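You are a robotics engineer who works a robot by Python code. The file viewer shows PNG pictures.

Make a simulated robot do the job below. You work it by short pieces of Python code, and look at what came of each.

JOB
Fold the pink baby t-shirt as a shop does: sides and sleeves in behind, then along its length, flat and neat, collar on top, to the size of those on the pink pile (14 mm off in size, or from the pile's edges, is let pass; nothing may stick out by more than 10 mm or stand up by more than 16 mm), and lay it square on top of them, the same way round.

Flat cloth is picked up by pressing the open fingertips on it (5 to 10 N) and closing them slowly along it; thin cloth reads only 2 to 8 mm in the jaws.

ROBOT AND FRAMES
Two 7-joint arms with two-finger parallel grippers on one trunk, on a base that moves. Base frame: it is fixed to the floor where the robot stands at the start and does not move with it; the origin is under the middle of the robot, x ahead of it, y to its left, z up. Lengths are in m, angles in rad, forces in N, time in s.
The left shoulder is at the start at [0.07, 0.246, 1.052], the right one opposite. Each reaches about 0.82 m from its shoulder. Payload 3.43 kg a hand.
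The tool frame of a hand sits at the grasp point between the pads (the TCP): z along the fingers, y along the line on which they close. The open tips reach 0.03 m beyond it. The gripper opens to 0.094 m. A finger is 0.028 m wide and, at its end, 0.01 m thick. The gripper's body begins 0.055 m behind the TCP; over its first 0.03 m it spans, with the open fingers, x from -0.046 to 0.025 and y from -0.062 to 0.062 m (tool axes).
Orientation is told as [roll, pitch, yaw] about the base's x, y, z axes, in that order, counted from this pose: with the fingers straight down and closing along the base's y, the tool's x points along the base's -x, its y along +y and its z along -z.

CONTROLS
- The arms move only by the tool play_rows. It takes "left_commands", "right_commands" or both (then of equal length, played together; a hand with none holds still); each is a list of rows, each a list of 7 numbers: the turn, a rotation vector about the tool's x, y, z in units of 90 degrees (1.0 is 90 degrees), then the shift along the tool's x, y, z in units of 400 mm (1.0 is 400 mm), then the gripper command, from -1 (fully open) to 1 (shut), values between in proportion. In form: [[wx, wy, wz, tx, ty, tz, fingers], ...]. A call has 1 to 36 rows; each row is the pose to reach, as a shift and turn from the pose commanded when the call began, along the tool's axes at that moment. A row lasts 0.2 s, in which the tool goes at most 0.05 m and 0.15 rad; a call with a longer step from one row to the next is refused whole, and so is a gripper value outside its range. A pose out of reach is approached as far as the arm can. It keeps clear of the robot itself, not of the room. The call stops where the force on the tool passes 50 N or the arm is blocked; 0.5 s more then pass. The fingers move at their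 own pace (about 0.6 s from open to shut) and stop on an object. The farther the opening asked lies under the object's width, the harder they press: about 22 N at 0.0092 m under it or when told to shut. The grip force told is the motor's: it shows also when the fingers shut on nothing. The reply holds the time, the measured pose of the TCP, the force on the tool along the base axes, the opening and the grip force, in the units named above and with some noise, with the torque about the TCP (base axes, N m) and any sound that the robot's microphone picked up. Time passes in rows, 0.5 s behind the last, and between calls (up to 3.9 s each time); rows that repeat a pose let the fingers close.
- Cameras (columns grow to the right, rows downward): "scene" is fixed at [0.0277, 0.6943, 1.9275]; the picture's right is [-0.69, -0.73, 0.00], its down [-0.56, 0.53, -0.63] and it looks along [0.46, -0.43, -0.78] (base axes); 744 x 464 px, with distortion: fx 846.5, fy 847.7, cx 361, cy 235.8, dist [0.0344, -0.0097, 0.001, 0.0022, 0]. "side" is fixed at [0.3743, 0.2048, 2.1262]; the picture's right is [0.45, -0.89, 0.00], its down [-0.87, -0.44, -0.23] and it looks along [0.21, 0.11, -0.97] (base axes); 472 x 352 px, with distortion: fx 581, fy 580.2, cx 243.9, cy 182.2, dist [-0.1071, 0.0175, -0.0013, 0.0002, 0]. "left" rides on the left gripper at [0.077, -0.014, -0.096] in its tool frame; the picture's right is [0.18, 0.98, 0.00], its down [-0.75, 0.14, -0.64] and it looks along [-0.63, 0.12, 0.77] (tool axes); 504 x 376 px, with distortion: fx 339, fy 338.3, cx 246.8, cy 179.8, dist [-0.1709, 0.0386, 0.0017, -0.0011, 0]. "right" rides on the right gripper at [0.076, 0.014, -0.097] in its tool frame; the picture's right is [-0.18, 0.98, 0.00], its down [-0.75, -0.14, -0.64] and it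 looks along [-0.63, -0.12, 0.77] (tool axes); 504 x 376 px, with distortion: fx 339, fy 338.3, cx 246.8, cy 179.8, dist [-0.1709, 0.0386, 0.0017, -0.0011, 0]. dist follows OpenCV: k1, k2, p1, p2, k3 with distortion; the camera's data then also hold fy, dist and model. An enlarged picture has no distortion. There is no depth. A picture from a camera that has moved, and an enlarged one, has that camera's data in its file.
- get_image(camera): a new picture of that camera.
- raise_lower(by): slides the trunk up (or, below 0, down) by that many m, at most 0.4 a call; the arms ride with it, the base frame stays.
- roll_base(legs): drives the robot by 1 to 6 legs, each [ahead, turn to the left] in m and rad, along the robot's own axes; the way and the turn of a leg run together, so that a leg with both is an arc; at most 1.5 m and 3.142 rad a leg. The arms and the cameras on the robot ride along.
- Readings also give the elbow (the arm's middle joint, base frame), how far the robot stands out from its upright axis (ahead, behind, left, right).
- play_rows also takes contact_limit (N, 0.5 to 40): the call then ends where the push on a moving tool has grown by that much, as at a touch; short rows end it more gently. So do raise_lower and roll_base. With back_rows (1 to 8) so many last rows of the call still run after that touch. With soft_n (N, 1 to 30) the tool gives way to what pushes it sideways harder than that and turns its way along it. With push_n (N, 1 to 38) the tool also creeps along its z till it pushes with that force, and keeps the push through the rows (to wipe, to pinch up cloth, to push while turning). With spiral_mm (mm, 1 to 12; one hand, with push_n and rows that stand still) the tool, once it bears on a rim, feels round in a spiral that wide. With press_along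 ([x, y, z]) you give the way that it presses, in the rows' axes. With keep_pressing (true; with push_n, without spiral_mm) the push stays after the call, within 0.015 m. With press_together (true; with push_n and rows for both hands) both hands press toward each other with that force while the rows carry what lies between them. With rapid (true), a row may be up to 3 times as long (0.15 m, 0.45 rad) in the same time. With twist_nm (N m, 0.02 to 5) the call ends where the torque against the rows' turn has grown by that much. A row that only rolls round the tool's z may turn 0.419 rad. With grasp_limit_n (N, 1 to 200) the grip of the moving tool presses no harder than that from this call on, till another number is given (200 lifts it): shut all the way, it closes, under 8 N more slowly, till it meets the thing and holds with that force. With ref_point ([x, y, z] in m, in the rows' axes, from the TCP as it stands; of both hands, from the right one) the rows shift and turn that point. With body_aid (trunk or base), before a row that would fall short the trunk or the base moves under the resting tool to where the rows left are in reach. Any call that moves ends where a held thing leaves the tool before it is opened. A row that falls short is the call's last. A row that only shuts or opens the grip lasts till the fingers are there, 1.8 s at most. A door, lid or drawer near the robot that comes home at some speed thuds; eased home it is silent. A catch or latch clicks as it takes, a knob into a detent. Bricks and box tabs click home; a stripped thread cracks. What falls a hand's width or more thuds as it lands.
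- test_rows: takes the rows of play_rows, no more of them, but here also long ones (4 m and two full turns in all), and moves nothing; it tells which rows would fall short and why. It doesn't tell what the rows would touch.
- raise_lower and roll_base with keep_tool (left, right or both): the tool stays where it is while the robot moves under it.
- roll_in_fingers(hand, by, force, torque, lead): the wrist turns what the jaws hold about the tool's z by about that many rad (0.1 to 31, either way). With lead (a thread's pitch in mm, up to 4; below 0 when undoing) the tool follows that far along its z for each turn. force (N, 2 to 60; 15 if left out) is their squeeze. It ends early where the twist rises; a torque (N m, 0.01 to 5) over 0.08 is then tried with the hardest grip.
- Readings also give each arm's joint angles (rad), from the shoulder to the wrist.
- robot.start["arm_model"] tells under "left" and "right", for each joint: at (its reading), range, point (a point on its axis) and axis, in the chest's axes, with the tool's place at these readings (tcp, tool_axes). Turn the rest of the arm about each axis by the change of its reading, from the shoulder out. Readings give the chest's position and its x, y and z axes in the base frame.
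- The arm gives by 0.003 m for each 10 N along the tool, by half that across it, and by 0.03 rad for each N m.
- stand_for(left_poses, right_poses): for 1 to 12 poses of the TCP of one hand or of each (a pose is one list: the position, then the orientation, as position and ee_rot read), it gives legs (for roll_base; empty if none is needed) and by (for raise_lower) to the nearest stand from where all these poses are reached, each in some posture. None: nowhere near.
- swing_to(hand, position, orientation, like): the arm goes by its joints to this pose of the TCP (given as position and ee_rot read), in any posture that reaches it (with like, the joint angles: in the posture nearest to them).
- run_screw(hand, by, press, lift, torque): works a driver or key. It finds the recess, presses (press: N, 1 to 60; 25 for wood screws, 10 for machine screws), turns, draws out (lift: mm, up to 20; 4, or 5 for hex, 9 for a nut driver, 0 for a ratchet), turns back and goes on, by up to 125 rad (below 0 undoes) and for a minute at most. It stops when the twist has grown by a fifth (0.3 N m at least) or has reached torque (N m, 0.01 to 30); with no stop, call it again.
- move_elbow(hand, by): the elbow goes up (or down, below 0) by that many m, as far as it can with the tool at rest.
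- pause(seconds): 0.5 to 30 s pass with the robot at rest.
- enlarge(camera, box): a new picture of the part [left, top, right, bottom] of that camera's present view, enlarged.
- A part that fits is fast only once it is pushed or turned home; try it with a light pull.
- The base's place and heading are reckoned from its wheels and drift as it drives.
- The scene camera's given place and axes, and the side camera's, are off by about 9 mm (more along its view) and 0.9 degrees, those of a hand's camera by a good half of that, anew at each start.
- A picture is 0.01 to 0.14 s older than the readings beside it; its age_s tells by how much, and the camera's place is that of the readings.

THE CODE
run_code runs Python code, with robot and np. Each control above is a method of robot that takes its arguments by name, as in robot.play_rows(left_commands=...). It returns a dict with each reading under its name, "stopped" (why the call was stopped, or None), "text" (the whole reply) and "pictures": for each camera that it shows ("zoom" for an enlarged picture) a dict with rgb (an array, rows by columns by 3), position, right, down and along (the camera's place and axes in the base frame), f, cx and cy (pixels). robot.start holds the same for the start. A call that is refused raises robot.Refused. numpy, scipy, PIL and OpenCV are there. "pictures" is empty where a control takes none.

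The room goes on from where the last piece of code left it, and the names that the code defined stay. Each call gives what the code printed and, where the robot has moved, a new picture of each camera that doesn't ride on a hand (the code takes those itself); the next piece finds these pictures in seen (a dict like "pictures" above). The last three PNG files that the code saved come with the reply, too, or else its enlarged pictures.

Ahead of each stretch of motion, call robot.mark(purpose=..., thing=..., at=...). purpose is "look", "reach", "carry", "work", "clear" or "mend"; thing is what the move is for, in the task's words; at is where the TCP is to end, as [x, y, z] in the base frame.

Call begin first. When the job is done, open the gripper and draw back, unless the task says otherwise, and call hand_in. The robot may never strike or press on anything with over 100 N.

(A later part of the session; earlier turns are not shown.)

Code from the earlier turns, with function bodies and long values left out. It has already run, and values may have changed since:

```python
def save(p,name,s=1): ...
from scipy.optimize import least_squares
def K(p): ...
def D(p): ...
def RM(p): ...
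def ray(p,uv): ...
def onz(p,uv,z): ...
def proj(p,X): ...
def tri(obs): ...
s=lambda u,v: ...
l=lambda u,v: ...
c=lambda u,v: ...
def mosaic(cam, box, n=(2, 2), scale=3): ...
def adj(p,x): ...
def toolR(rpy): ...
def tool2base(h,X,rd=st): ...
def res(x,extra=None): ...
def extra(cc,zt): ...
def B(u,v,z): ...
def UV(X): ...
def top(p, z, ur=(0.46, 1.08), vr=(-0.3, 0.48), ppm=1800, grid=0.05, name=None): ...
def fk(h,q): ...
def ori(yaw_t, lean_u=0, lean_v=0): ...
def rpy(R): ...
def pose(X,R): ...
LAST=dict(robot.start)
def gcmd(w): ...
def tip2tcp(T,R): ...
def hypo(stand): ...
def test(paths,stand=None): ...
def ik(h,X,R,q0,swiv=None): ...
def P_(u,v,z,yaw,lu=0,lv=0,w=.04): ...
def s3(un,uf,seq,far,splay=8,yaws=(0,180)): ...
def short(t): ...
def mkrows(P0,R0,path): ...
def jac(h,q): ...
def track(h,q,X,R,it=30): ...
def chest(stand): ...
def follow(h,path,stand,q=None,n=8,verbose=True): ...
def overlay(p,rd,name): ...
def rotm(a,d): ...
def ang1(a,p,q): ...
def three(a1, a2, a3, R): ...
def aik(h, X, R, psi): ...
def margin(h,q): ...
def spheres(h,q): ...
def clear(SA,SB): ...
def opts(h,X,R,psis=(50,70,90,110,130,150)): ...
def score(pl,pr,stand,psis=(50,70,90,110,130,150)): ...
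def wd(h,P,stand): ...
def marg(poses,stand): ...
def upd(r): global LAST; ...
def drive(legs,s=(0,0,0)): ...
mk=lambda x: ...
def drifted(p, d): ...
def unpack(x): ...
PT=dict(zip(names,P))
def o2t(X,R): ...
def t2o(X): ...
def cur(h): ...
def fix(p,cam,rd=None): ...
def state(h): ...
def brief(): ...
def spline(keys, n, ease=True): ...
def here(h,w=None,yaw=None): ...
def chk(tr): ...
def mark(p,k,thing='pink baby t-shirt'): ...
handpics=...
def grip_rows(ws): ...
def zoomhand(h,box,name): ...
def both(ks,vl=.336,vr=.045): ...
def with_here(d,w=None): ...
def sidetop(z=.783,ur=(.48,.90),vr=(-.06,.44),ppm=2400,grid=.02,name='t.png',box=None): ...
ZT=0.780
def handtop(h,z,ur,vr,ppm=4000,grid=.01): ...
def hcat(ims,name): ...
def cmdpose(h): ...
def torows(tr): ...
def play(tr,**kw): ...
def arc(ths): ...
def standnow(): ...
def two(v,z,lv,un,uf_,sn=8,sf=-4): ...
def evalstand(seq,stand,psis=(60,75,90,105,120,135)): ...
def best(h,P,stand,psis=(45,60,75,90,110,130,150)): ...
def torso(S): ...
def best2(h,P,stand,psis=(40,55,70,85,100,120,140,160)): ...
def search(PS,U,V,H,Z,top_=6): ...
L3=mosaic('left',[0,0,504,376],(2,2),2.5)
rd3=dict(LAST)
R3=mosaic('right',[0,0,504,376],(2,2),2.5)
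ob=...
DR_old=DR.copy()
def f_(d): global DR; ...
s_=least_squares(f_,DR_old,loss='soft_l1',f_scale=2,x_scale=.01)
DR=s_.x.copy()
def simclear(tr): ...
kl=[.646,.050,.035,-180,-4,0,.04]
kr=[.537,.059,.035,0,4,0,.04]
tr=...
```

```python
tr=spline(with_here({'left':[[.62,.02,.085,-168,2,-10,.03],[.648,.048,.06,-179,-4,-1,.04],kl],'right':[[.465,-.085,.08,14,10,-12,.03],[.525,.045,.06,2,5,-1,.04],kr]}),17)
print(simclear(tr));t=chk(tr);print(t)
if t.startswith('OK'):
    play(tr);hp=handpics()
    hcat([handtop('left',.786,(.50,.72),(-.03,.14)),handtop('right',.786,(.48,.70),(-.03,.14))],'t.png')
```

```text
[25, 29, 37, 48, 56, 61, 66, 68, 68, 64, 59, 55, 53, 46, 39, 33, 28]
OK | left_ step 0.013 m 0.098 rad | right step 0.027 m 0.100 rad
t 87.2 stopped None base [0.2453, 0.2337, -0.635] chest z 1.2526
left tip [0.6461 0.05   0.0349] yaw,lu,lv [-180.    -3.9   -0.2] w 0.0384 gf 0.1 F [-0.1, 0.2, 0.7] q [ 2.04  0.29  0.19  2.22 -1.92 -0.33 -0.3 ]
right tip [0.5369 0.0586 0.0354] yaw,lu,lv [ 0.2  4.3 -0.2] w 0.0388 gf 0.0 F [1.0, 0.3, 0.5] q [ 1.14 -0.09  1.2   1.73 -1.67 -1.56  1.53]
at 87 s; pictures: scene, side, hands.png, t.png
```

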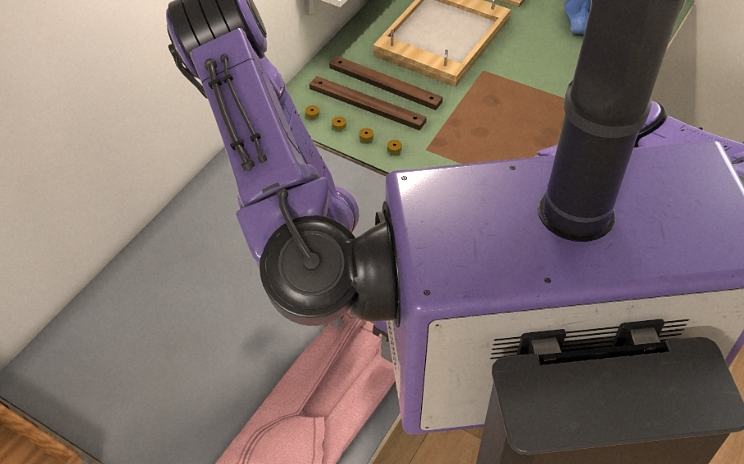

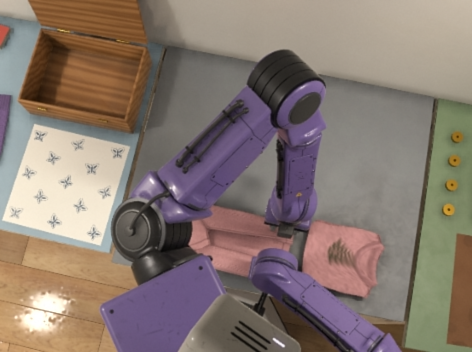

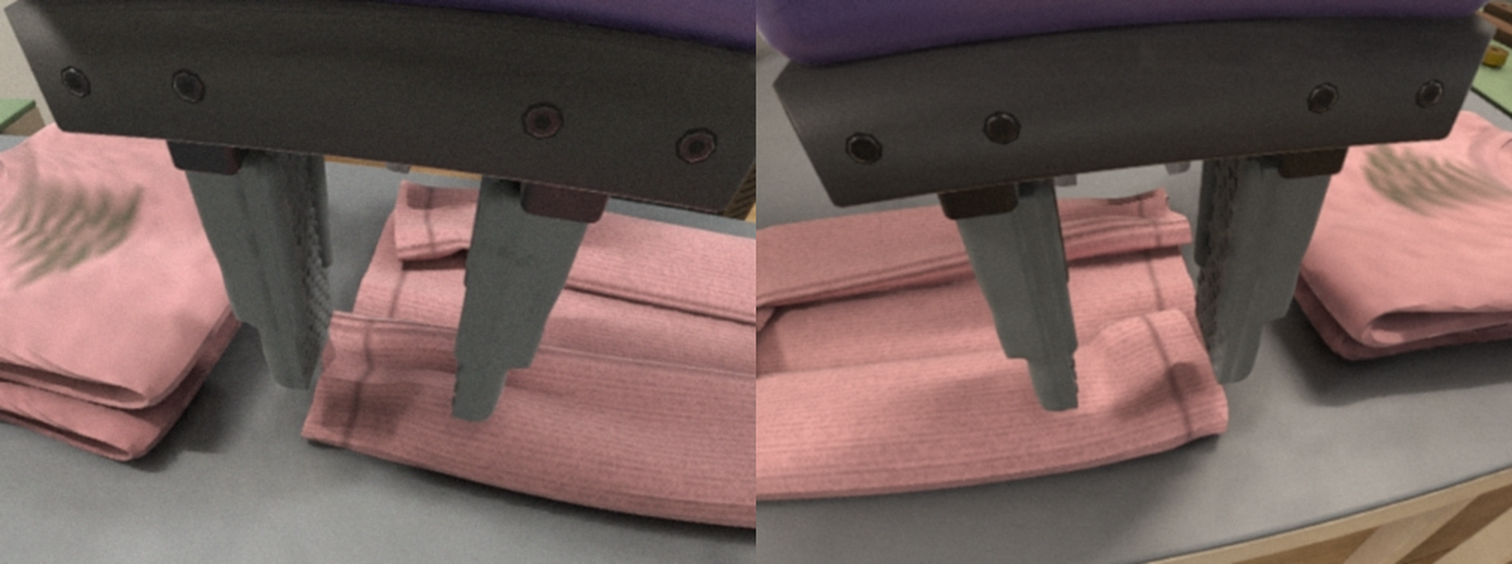

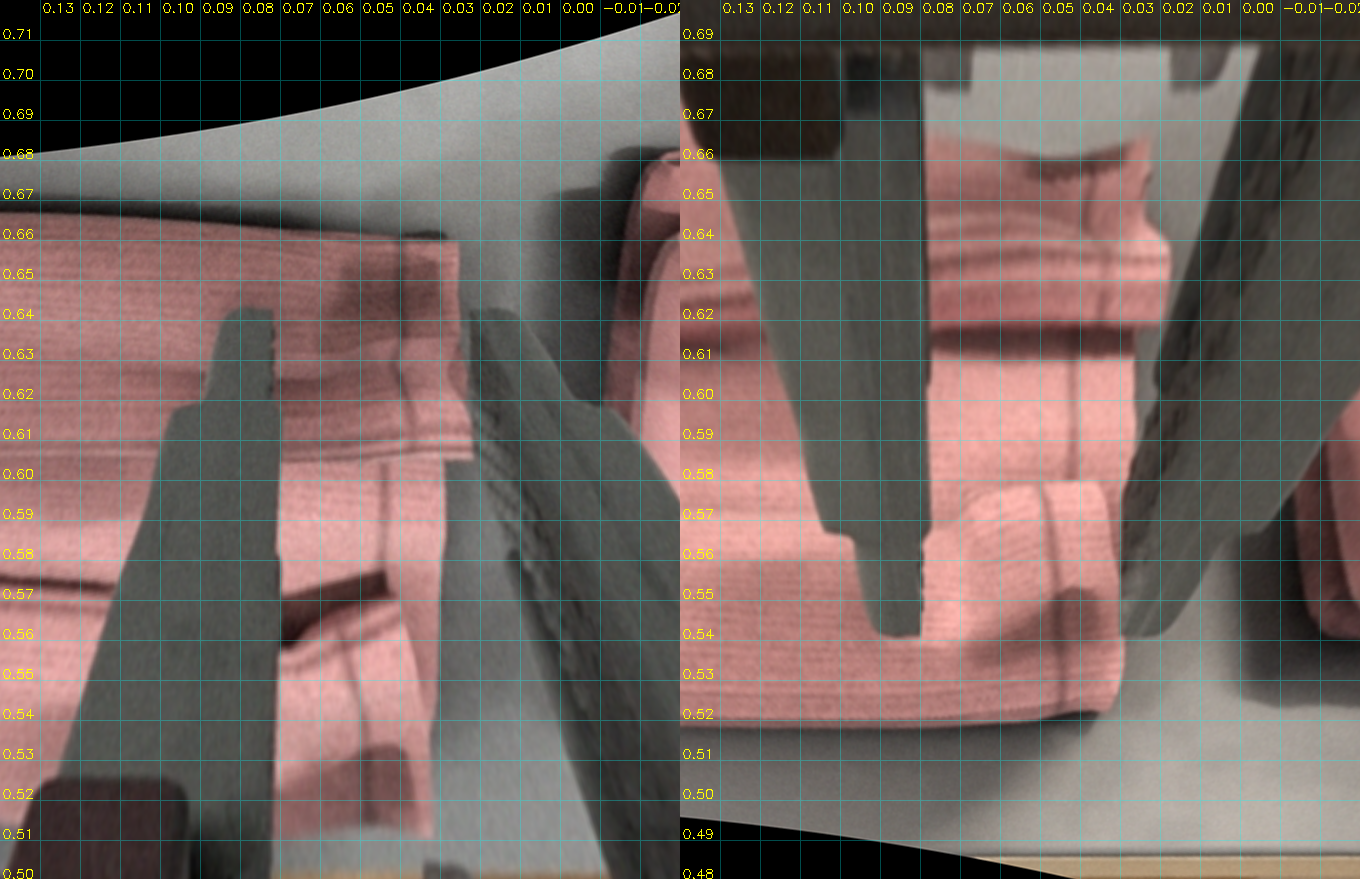

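```python
kl=[.645,.052,.012,-180,-4,0,.0385];kr=[.536,.0585,.012,0,4,0,.0385]
mark('reach',[.645,.052,.004,-180,-4,0,0],'hem of the pink baby t-shirt')
tr=spline({'left':[here('left',.0385,-180),kl],'right':[here('right',.0385,0),kr]},3);play(tr)
ws=[.0385]*6+[.0345,.0305,.0265,.0225,.0185,.0145,.0105,0,0,0,0]
r=upd(robot.play_rows(left_commands=grip_rows(ws),right_commands=grip_rows(ws),push_n=8));OFF={'left':.005,'right':.005};brief()
zoomhand('right',[130,70,330,200],'zr.png');zoomhand('left',[160,60,360,190],'zl.png');
```

```text
t 88.4 stopped None base [0.2453, 0.2337, -0.635] chest z 1.2525
left tip [0.6452 0.0519 0.0121] yaw,lu,lv [180.   -4.2   0.3] w 0.0384 gf 0.0 F [0.0, 0.0, 0.6] q [ 1.95  0.31  0.21  2.15 -1.96 -0.35 -0.28]
right tip [0.5362 0.0589 0.0118] yaw,lu,lv [-0.4  4.   0.2] w 0.0388 gf 0.1 F [0.7, 1.4, -0.6] q [ 1.11 -0.09  1.16  1.68 -1.71 -1.5   1.5 ]
t 97.3 stopped None base [0.2453, 0.2337, -0.635] chest z 1.2526
left tip [0.6436 0.0524 0.0047] yaw,lu,lv [180.   -4.    0.2] w 0.0042 gf 5.2 F [-0.3, 1.3, 8.7] q [ 1.92  0.32  0.22  2.14 -1.98 -0.37 -0.26]
right tip [0.5366 0.0597 0.005 ] yaw,lu,lv [-0.   4.   0.5] w 0.0068 gf 10.0 F [1.5, 1.0, 7.4] q [ 1.1  -0.1   1.15  1.66 -1.72 -1.47  1.48]
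at 99 s; pictures: scene, side, zr.png, zl.png
```

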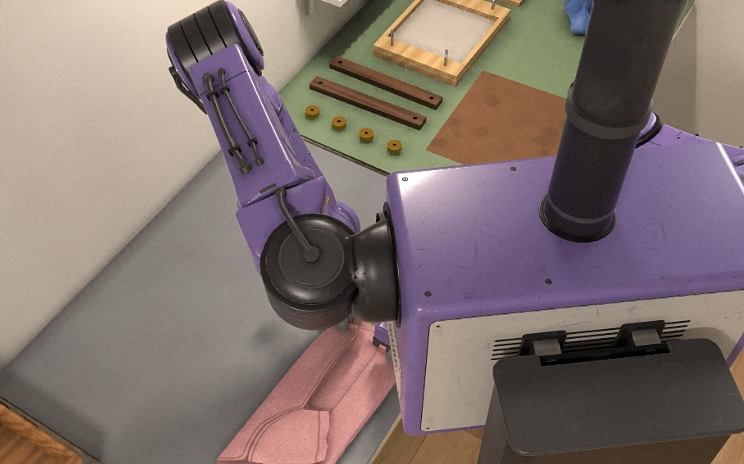

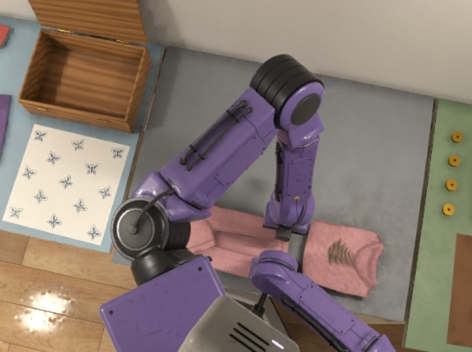

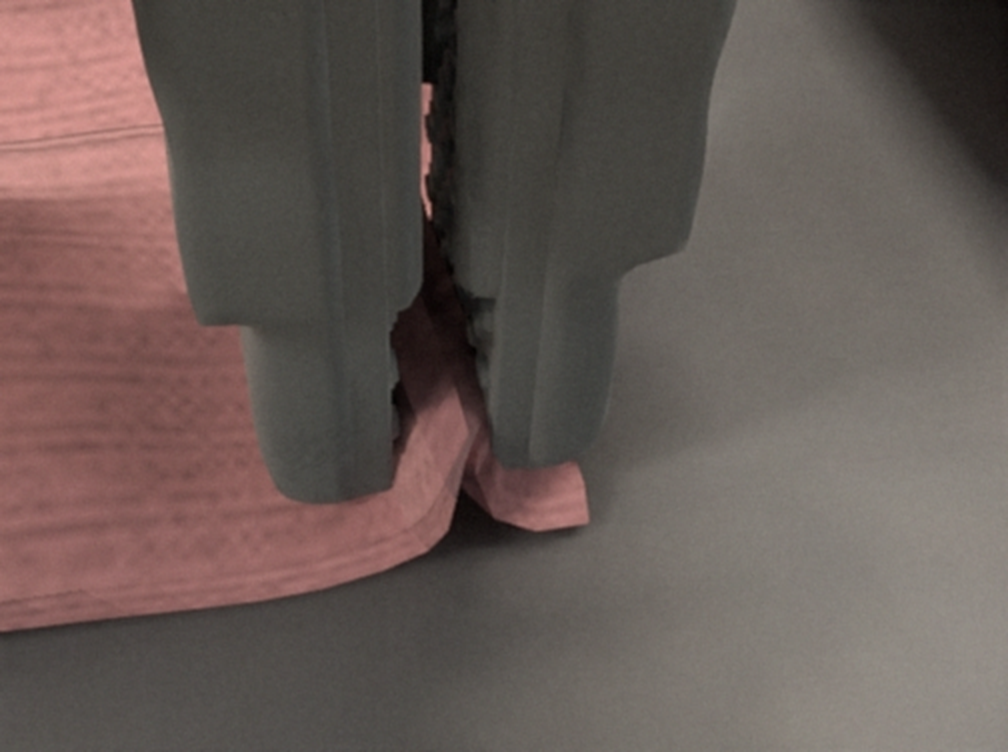

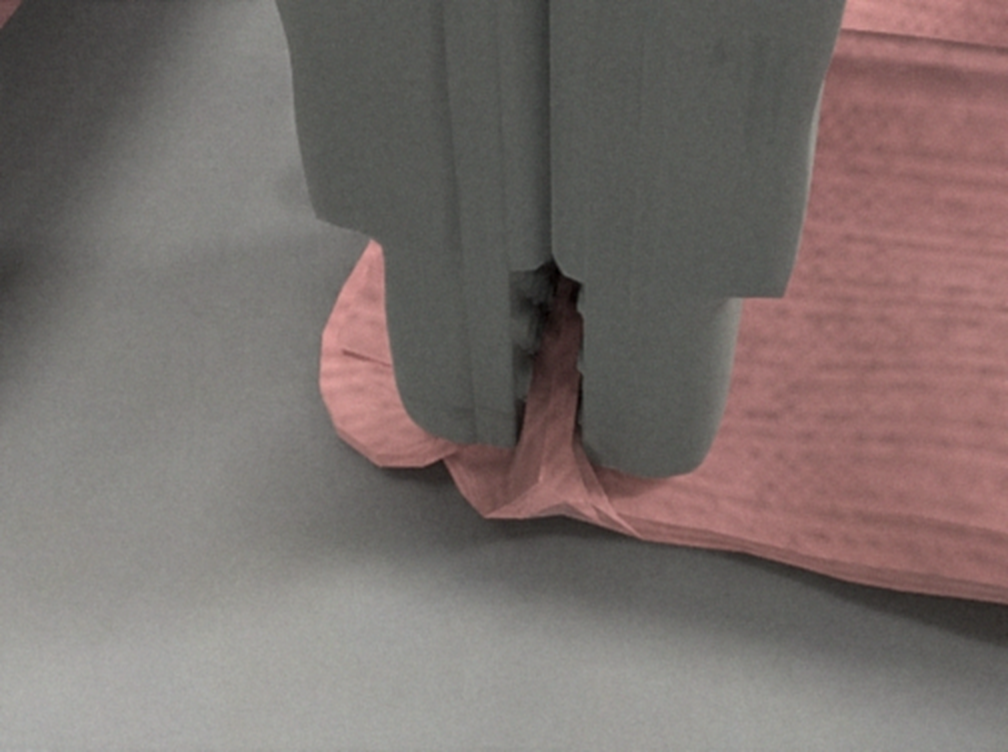

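```python
sl,sr=state('left'),state('right')
zs=[.005,.006,.011,.02,.03,.038]
tr={'left':[[sl[0]+.001+(z-.005)*.1,sl[1]-(z-.005)*.15,z,-180,-4,0,0] for z in zs],'right':[[sr[0]+(z-.005)*.1,sr[1]-(z-.005)*.15,z,0,4,0,0] for z in zs]}
mark('carry',[.655,-.135,.045,-180,-4,0,0]);play(tr);hp=handpics()
zoomhand('right',[120,50,360,230],'zr.png');zoomhand('left',[130,40,370,220],'zl.png');
```

```text
t 101.1 stopped None base [0.2453, 0.2337, -0.635] chest z 1.2528
left tip [0.6491 0.0471 0.0406] yaw,lu,lv [179.9  -4.    0.2] w 0.0038 gf 3.7 F [-0.4, 0.4, -0.5] q [ 2.08  0.23  0.17  2.21 -1.85 -0.27 -0.36]
right tip [0.5398 0.0541 0.0394] yaw,lu,lv [ 0.   3.8 -0.2] w 0.0068 gf 9.9 F [0.8, 0.4, 0.4] q [ 1.17 -0.09  1.2   1.73 -1.64 -1.54  1.52]
at 101 s; pictures: scene, side, hands.png, zr.png, zl.png
```

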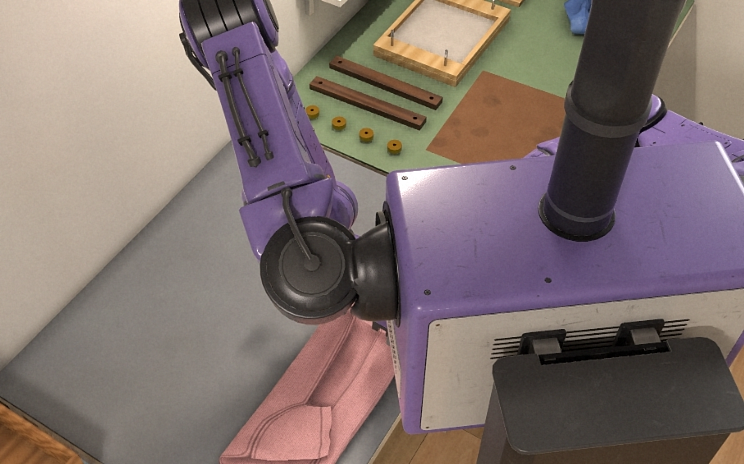

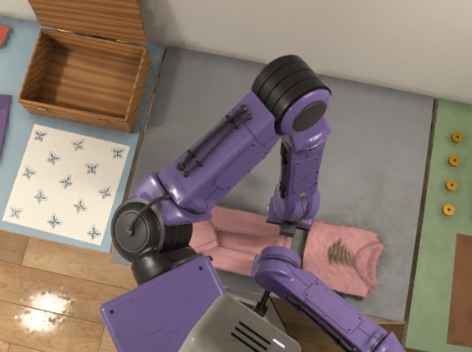

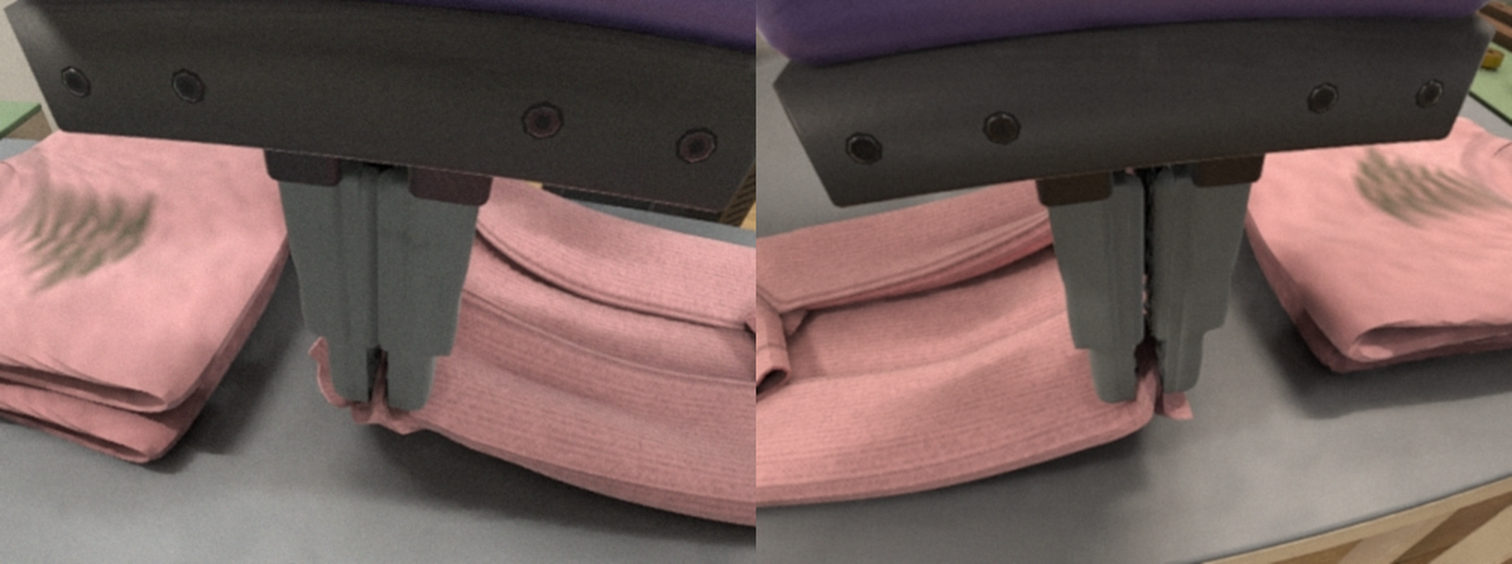

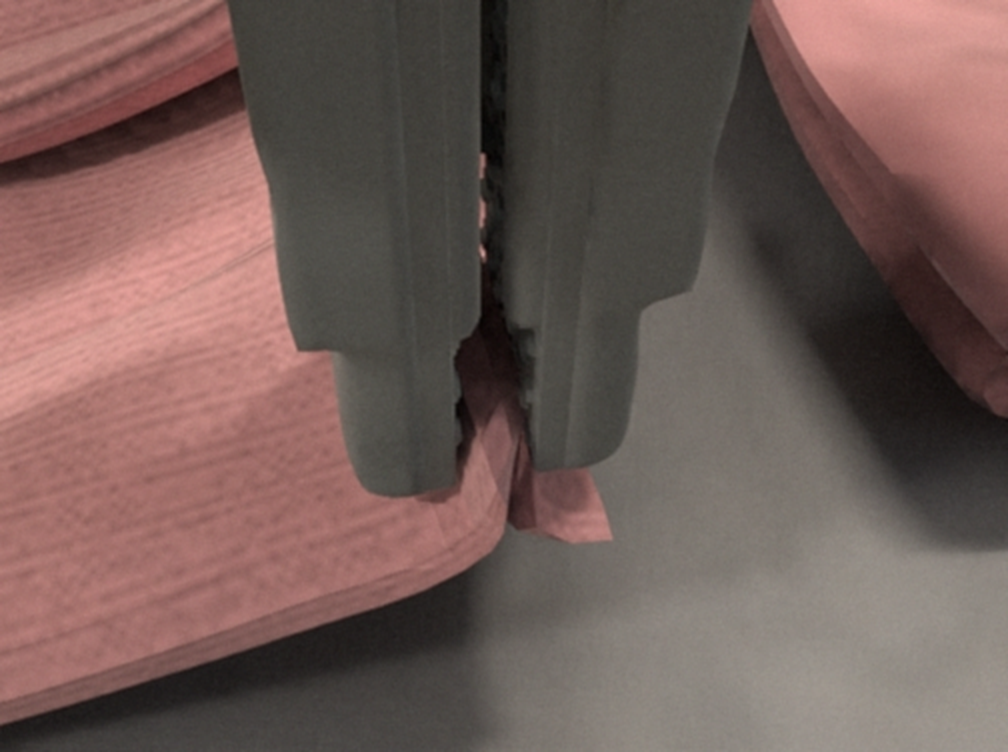

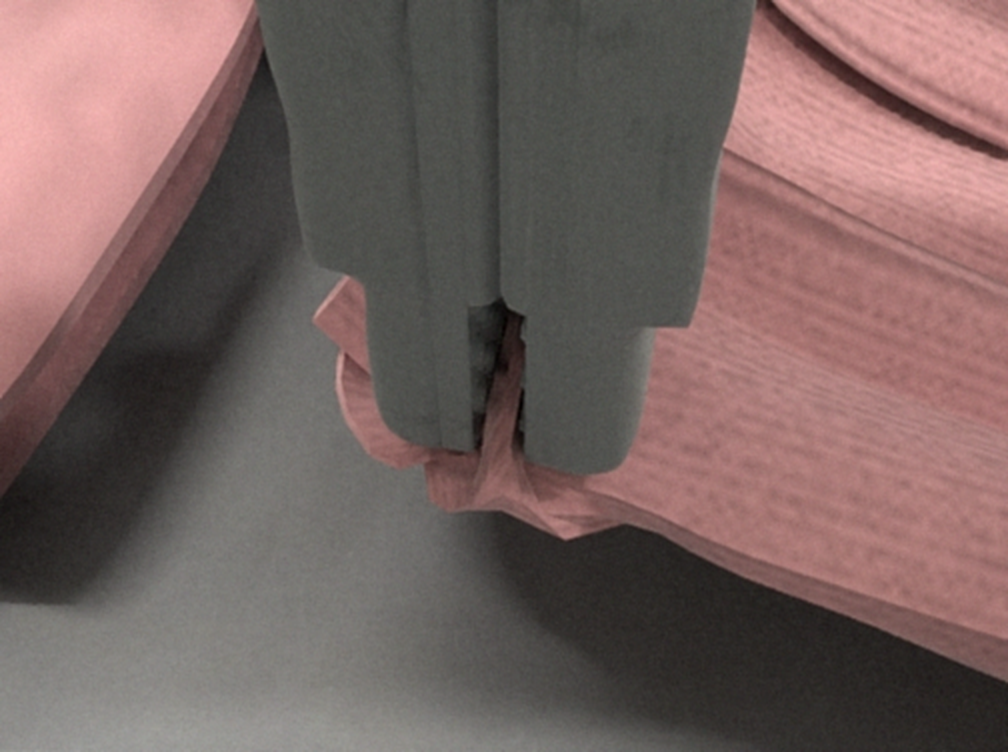

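```python
ks=[(.010,.025,.058),(.014,-.015,.066),(.014,-.07,.062),(.0135,-.11,.053),(.013,-.124,.047)]
tr=spline({'left':[here('left',0,-180)]+[[.645+d,v+(-.006 if i==0 else -.002 if i==1 else -.0005),z,-180,-4,0,0] for i,(d,v,z) in enumerate(ks)],'right':[here('right',0,0)]+[[.536+d,v+.001,z,0,4,0,0] for d,v,z in ks]},18)
print(simclear(tr));t=chk(tr);print(t)
if t.startswith('OK'):
    play(tr);hp=handpics();sp=sidetop(z=.80,ur=(.48,.76),vr=(-.22,.26),ppm=2800,grid=.02)
```

```text
[27, 27, 27, 27, 27, 27, 27, 27, 27, 27, 27, 27, 27, 27, 27, 27, 27, 27]
OK | left_ step 0.013 m 0.001 rad | right step 0.014 m 0.001 rad
t 105.3 stopped None base [0.2453, 0.2337, -0.635] chest z 1.2533
left tip [ 0.6582 -0.1236  0.0477] yaw,lu,lv [-180.    -4.2   -0.4] w 0.0038 gf 4.1 F [-0.6, 1.1, 1.3] q [ 1.88  0.19  0.52  1.67 -0.89 -0.66 -1.07]
right tip [ 0.5485 -0.1224  0.0489] yaw,lu,lv [ 0.   3.8 -0.1] w 0.0068 gf 9.7 F [0.3, 2.4, 1.9] q [ 1.25  0.3   1.3   1.73 -1.57 -1.45  1.06]
at 106 s; pictures: scene, side, hands.png, t.png
```

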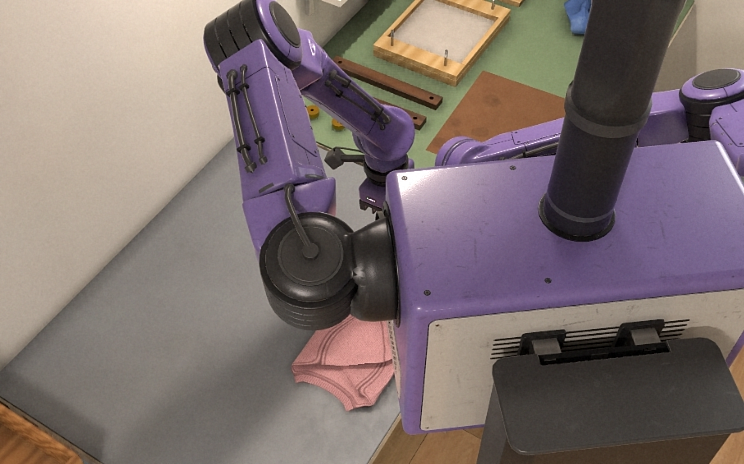

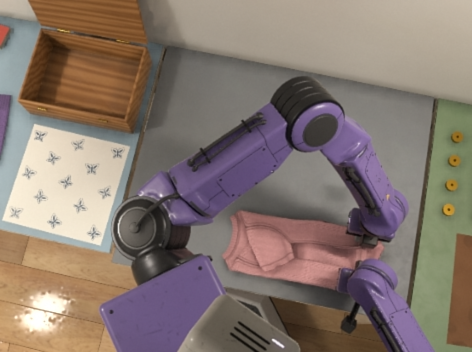

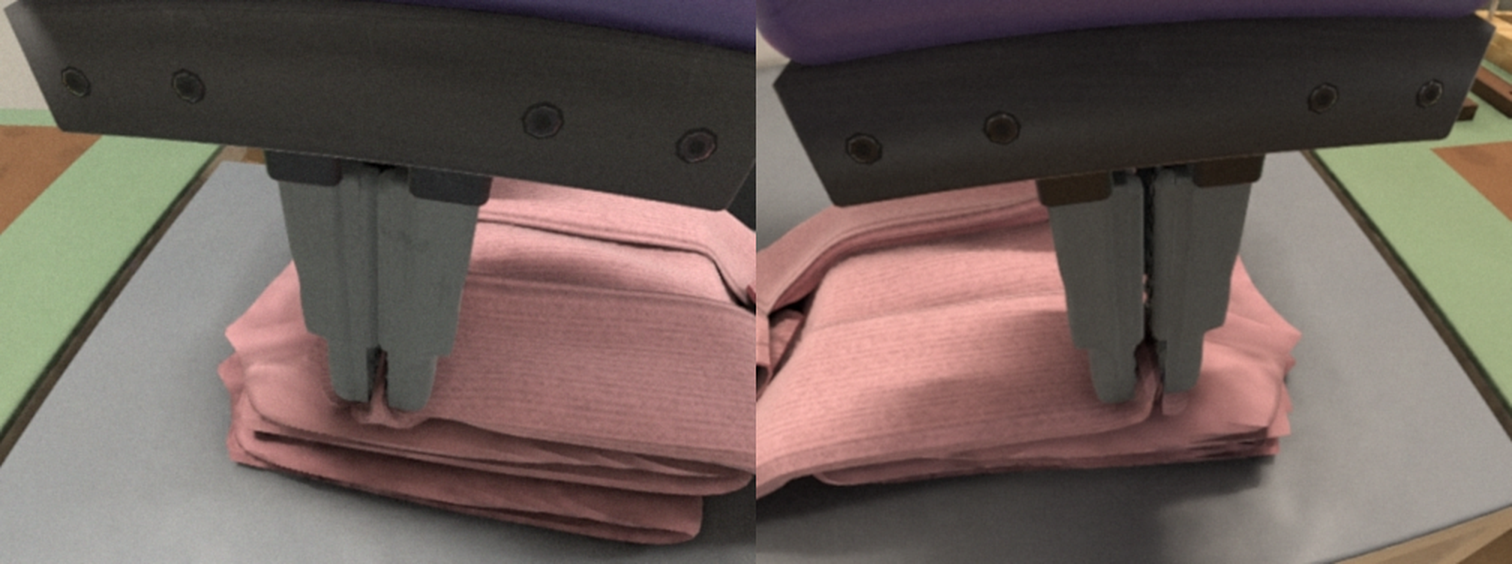

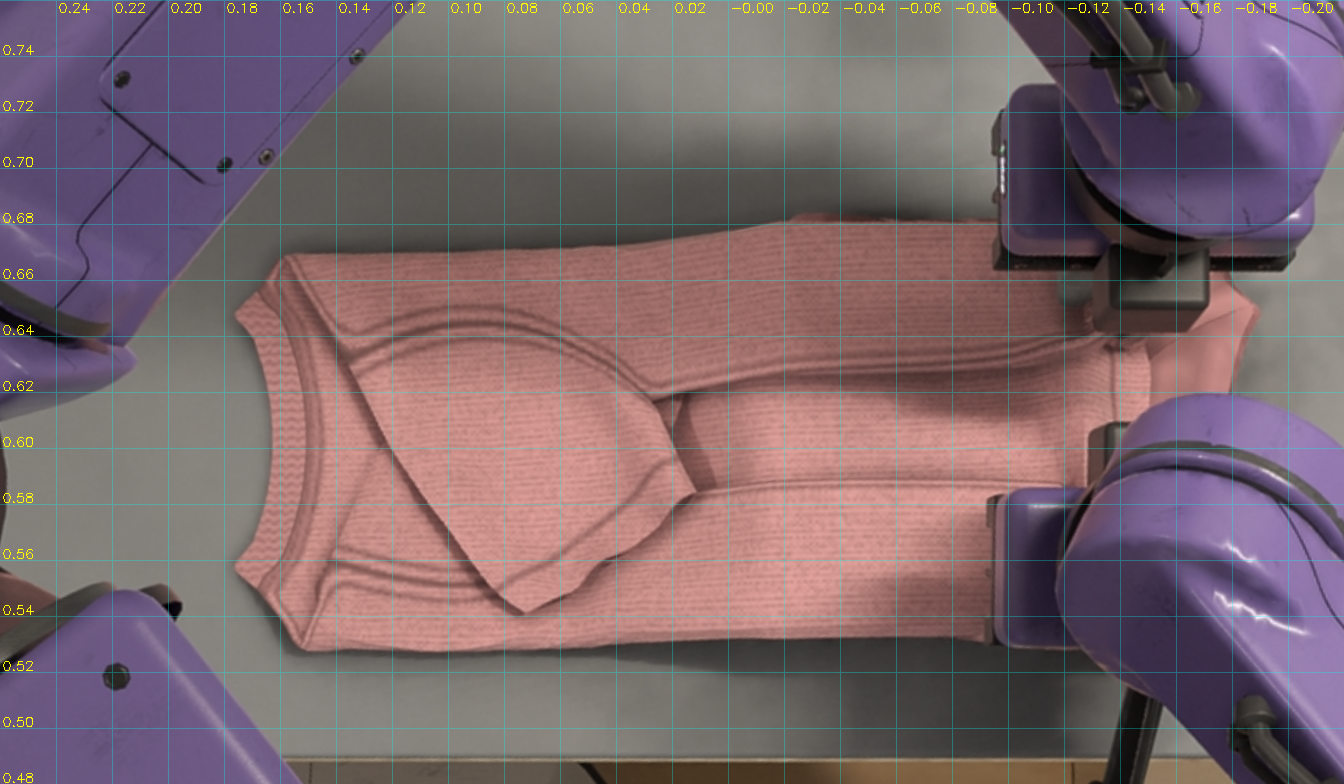

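```python
zr=zoomhand('right',[120,40,490,200],'zr.png');zl=zoomhand('left',[20,5,380,190],'zl.png');
```

```text
at 106 s; pictures: zr.png, zl.png
```

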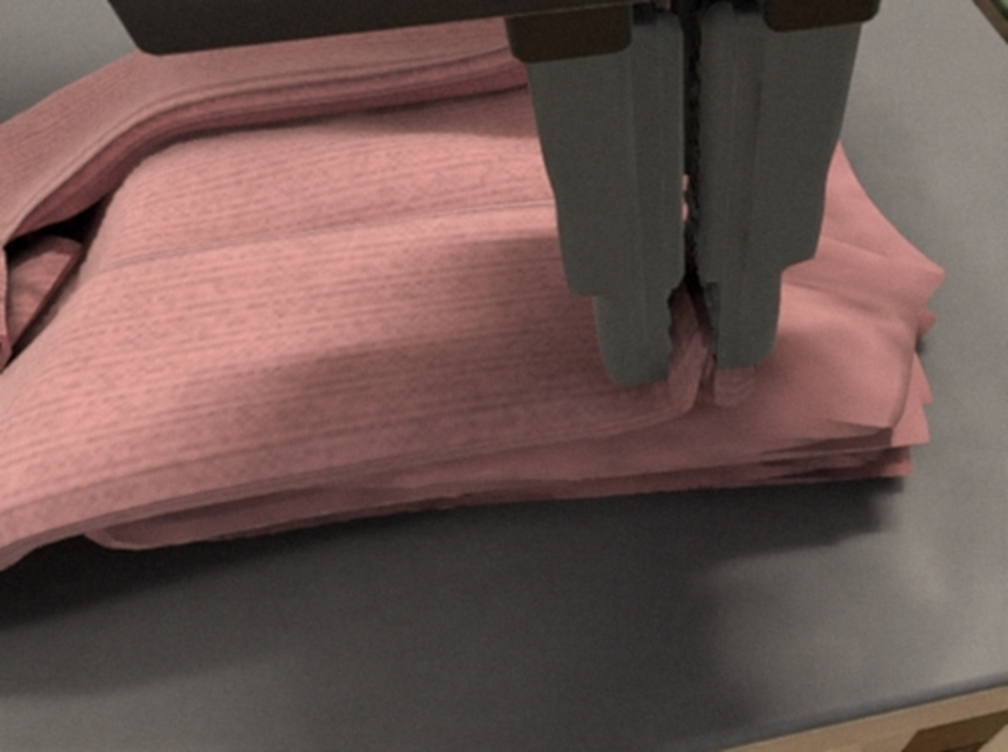

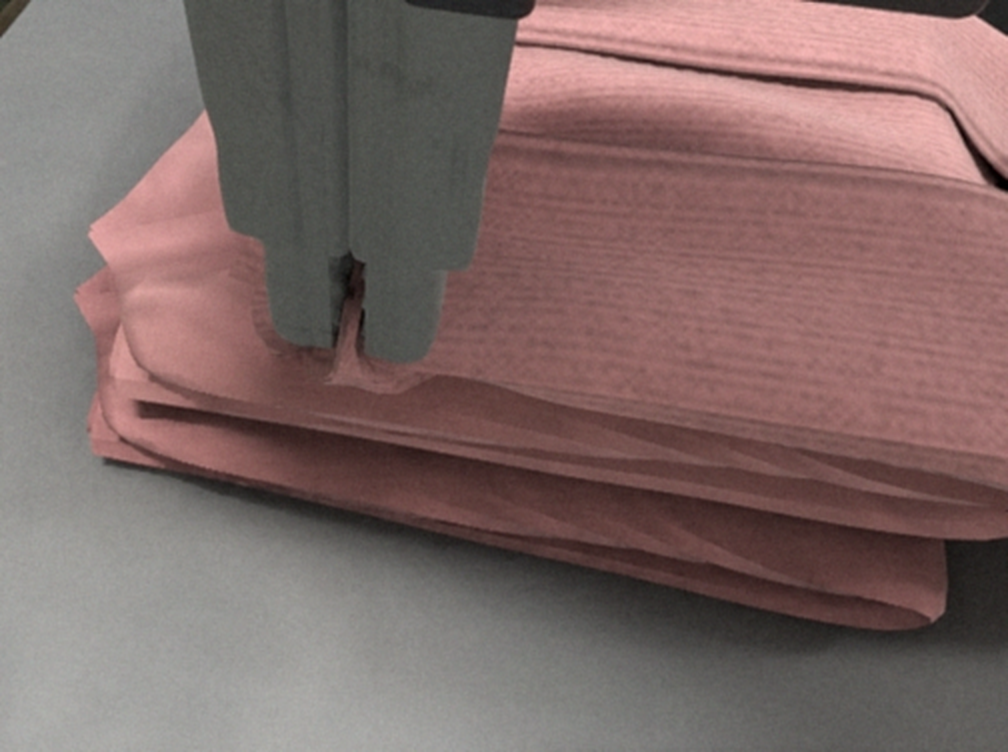

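```python
sl,sr=state('left'),state('right')
seq=[(.012,0,0),(.018,.002,0),(.024,.005,0),(.030,.008,0),(.036,.011,0),(.036,.014,0),(.036,.015,.002),(.036,.015,.012),(.036,.012,.028),(.036,.002,.042)]
tr={'left':[[sl[0],sl[1]-d,sl[2]+z,-180,-4,0,w] for w,d,z in seq],'right':[[sr[0],sr[1]-d,sr[2]+z,0,4,0,w] for w,d,z in seq]}
t=chk(tr);print(t)
if t.startswith('OK'):
    mark('clear',tr['left'][-1]);play(tr);hp=handpics()
    zr=zoomhand('right',[120,10,490,230],'zr.png');zl=zoomhand('left',[20,5,380,210],'zl.png');
```

```text
OK | left_ step 0.017 m 0.008 rad | right step 0.017 m 0.004 rad
t 108.3 stopped None base [0.2453, 0.2337, -0.635] chest z 1.2525
left tip [ 0.6581 -0.1264  0.089 ] yaw,lu,lv [-1.8e+02 -3.9e+00  1.0e-01] w 0.0365 gf 0.0 F [0.1, 0.1, -0.1] q [ 1.99  0.22  0.55  1.74 -0.83 -0.74 -1.06]
right tip [ 0.5489 -0.125   0.0889] yaw,lu,lv [0.1 4.3 0.3] w 0.0357 gf 0.1 F [0.7, 0.6, -1.3] q [ 1.33  0.33  1.33  1.81 -1.48 -1.5   1.09]
at 108 s; pictures: scene, side, hands.png, zr.png, zl.png
```

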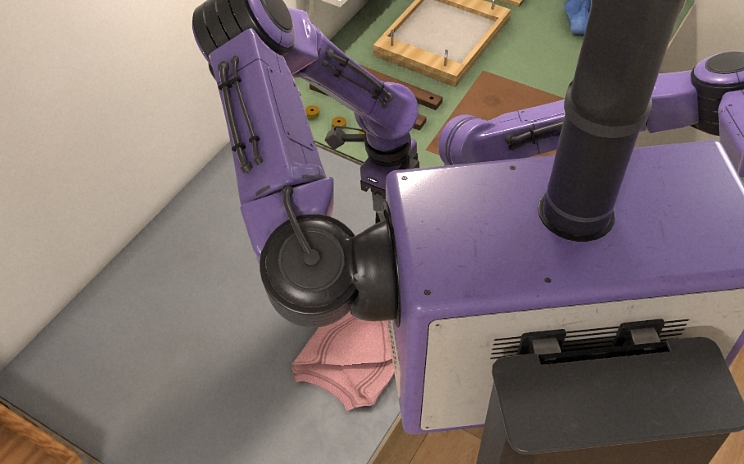

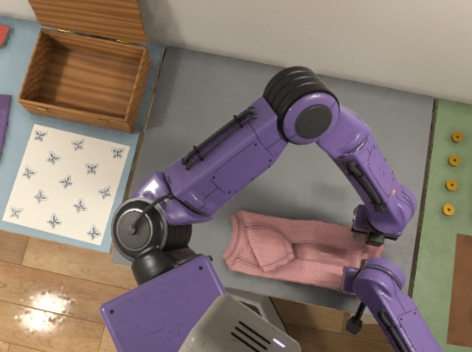

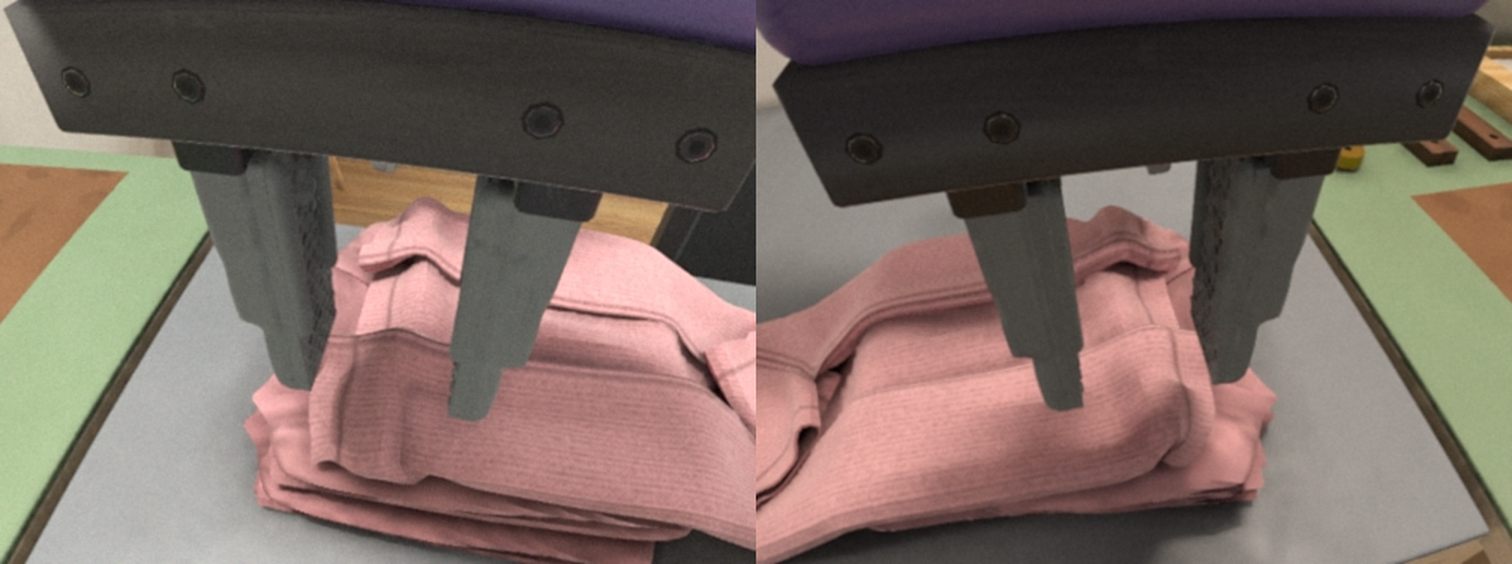

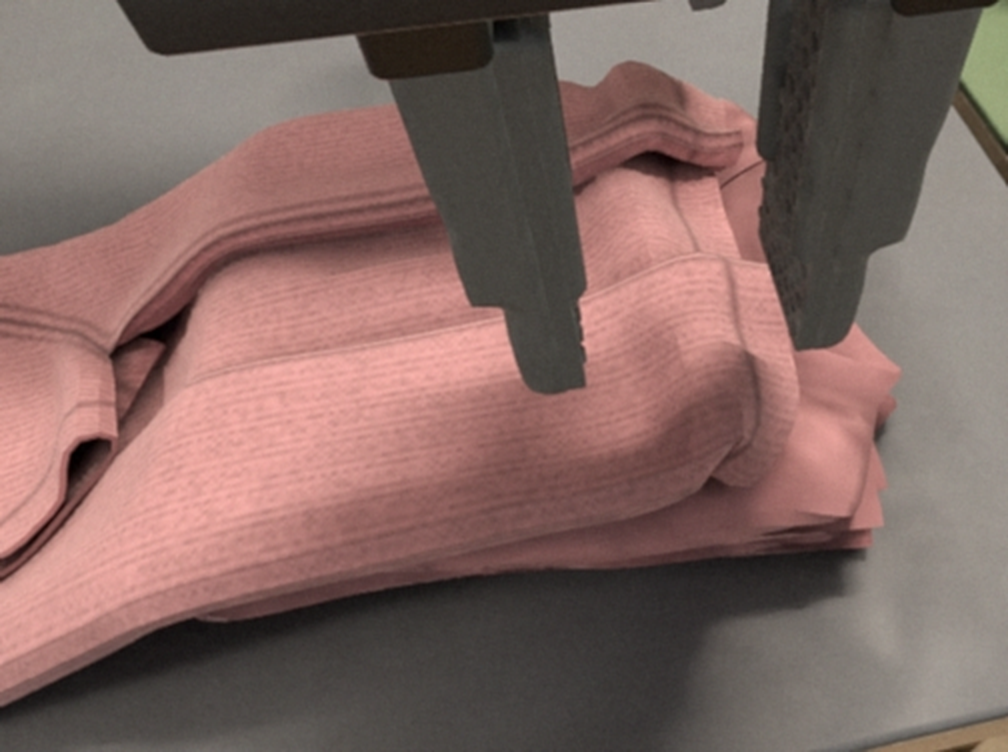

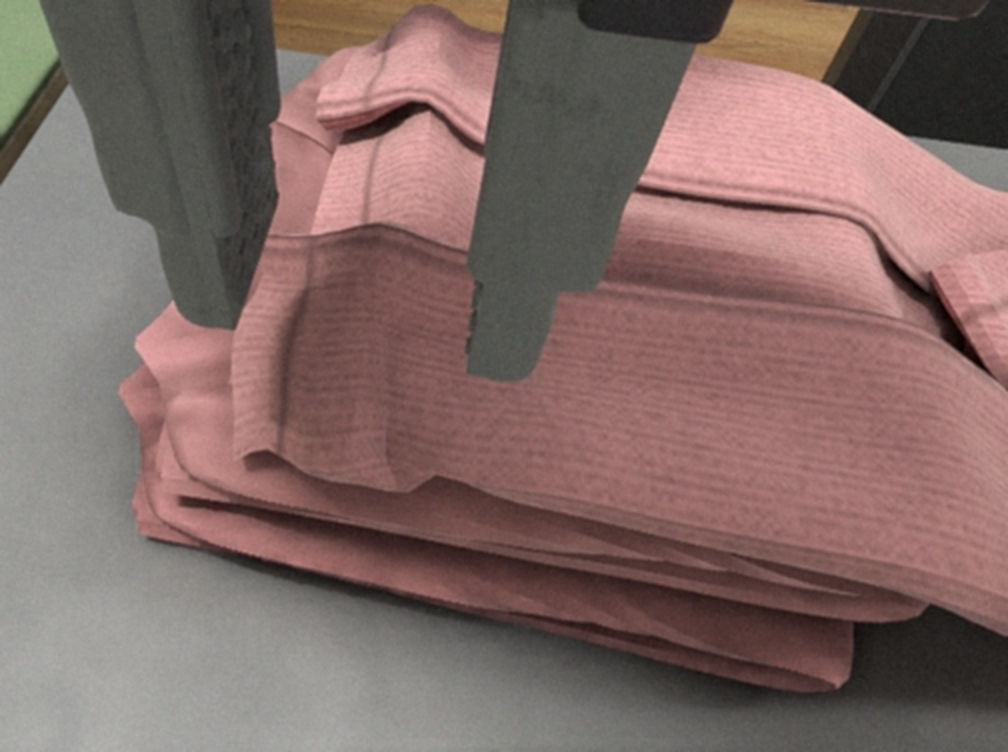

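```python
def zuv(p,uv):
    h,w=p['rgb'].shape[:2];s=1008/w;return np.array([w-1-((uv[0]+.5)/s-.5),h-1-((uv[1]+.5)/s-.5)])
def st2(pa,a,pb,b,name=''):
    X,e=tri([(pa,zuv(pa,a)),(pb,zuv(pb,b))]);print(name,(UV(X)-[0,0,ZT]).round(4),[k.tolist() for k in e])
fl,fr=fix(zl,'left'),fix(zr,'right')
st2(fl,(318,100),fr,(768,264),'near flap hem corner');st2(fl,(367,97),fr,(727,257),'near flap stitch');st2(fl,(408,88),fr,(695,255),'near flap arch')
st2(fl,(265,237),fr,(742,133),'far flap hem corner');st2(fl,(311,236),fr,(708,133),'far flap stitch');st2(fl,(378,226),fr,(650,105),'far flap arch')
st2(fl,(425,8),fr,(720,345),'near arch top');st2(fl,(136,343),fr,(762,160),'pile far collar?');st2(fl,(930,272),fr,(112,440),'sleeve corner')
st2(fl,(862,213),fr,(185,385),'near flap at pile edge')
hcat([top(fl,.825,ur=(.5,.70),vr=(-.21,-.05),ppm=4000,grid=.01),top(fr,.825,ur=(.5,.70),vr=(-.21,-.05),ppm=4000,grid=.01)],'t.png')
```

```text
near flap hem corner [ 0.5801 -0.1527  0.0571] [[-0.0, 0.0], [-0.0, 0.0]]
near flap stitch [ 0.5805 -0.141   0.0613] [[2.7, 0.9], [3.0, -0.8]]
near flap arch [ 0.5792 -0.1319  0.0654] [[4.9, 1.4], [5.5, -1.3]]
far flap hem corner [ 0.6276 -0.1558  0.0575] [[4.3, 1.6], [3.4, -1.2]]
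far flap stitch [ 0.627  -0.1455  0.0598] [[5.0, 1.6], [4.0, -1.2]]
far flap arch [ 0.6299 -0.1301  0.0704] [[5.1, 1.4], [4.0, -0.9]]
near arch top [ 0.5506 -0.1316  0.07  ] [[4.0, 1.1], [5.4, -1.3]]
pile far collar? [ 0.6462 -0.1758  0.0308] [[-12.3, -4.2], [-8.5, 3.9]]
sleeve corner [0.5808 0.0121 0.0288] [[1.0, -0.2], [1.2, 0.2]]
near flap at pile edge [ 0.5806 -0.0124  0.0464] [[1.3, -0.2], [1.5, 0.2]]
at 108 s; pictures: t.png
```

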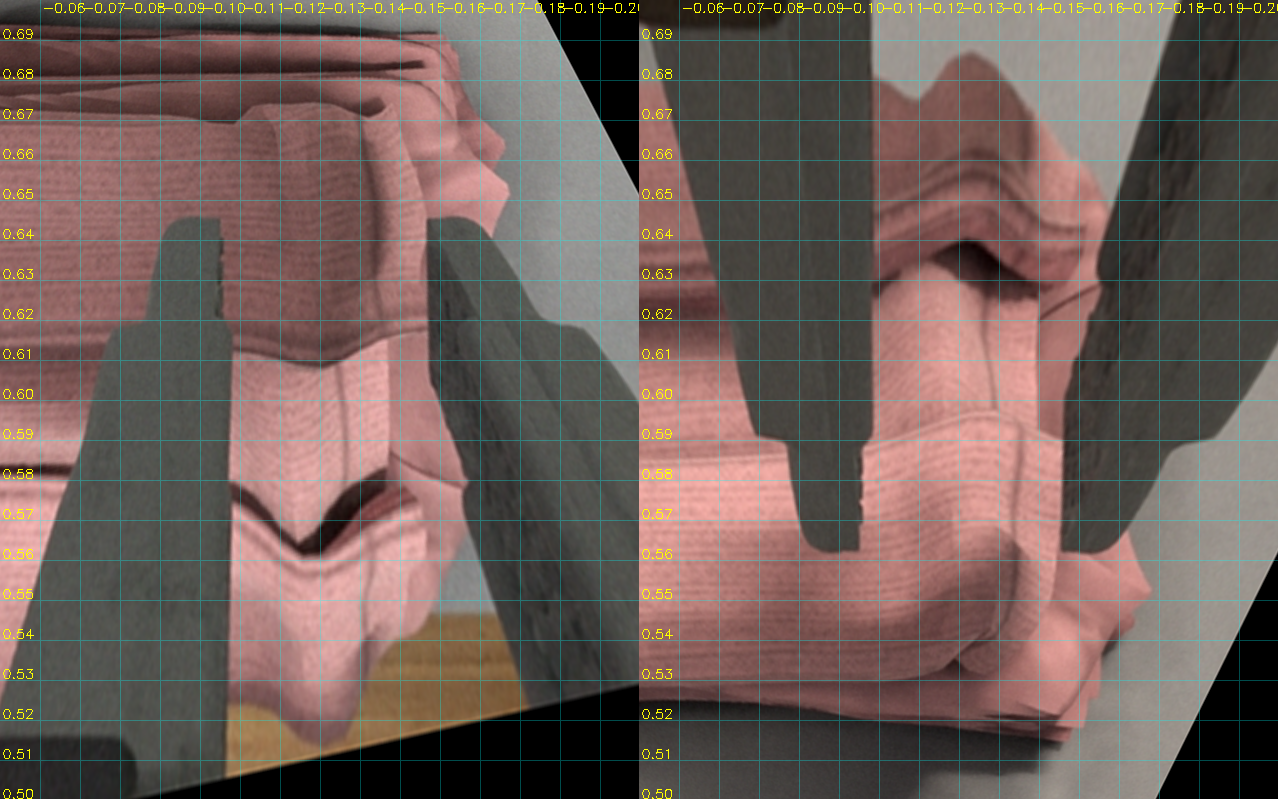

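```python
seq=[(.028,-.118,.086),(.018,-.103,.079),(.012,-.092,.068),(.012,-.089,.056),(.012,-.089,.049),(.018,-.090,.048)]
w=.018;v=-.090
for i in range(8):
    w+=.0075;v-=.00375 if i else .002;seq.append((w,v,.048))
seq+=[(w,v-.003,.048),(w,v-.004,.049),(w,v-.004,.058),(w,v-.002,.075),(w,v+.006,.09)]
print(np.round(seq,4)[-6:])
tr={'left':[[.657,v,z,-180,-4,0,w] for w,v,z in seq],'right':[[.551,v+.001,z,0,4,0,w] for w,v,z in seq]}
t=chk(tr);print(t,simclear(tr))
if t.startswith('OK'):
    mark('work',[.657,-.12,.048,-180,-4,0,0],'hem of the pink baby t-shirt');play(tr);hp=handpics()
    zr=zoomhand('right',[120,10,490,230],'zr.png');zl=zoomhand('left',[20,5,380,210],'zl.png');
```

```text
[[ 0.078  -0.1183  0.048 ]
 [ 0.078  -0.1213  0.048 ]
 [ 0.078  -0.1223  0.049 ]
 [ 0.078  -0.1223  0.058 ]
 [ 0.078  -0.1203  0.075 ]
 [ 0.078  -0.1123  0.09  ]]
OK | left_ step 0.017 m 0.003 rad | right step 0.017 m 0.007 rad [24, 24, 24, 24, 24, 24, 24, 24, 24, 24, 24, 24, 24, 24, 24, 24, 24, 24, 24]
t 112.8 stopped None base [0.2453, 0.2337, -0.635] chest z 1.253
left tip [ 0.6568 -0.1128  0.0907] yaw,lu,lv [180.   -3.9   0.2] w 0.0783 gf 0.1 F [0.0, -0.1, -0.5] q [ 2.01  0.24  0.53  1.8  -0.86 -0.72 -1.04]
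right tip [ 0.5507 -0.1114  0.0905] yaw,lu,lv [-0.   3.9 -0.3] w 0.0783 gf 0.1 F [0.4, 0.4, -0.2] q [ 1.34  0.29  1.32  1.81 -1.48 -1.52  1.14]
at 113 s; pictures: scene, side, hands.png, zr.png, zl.png
```

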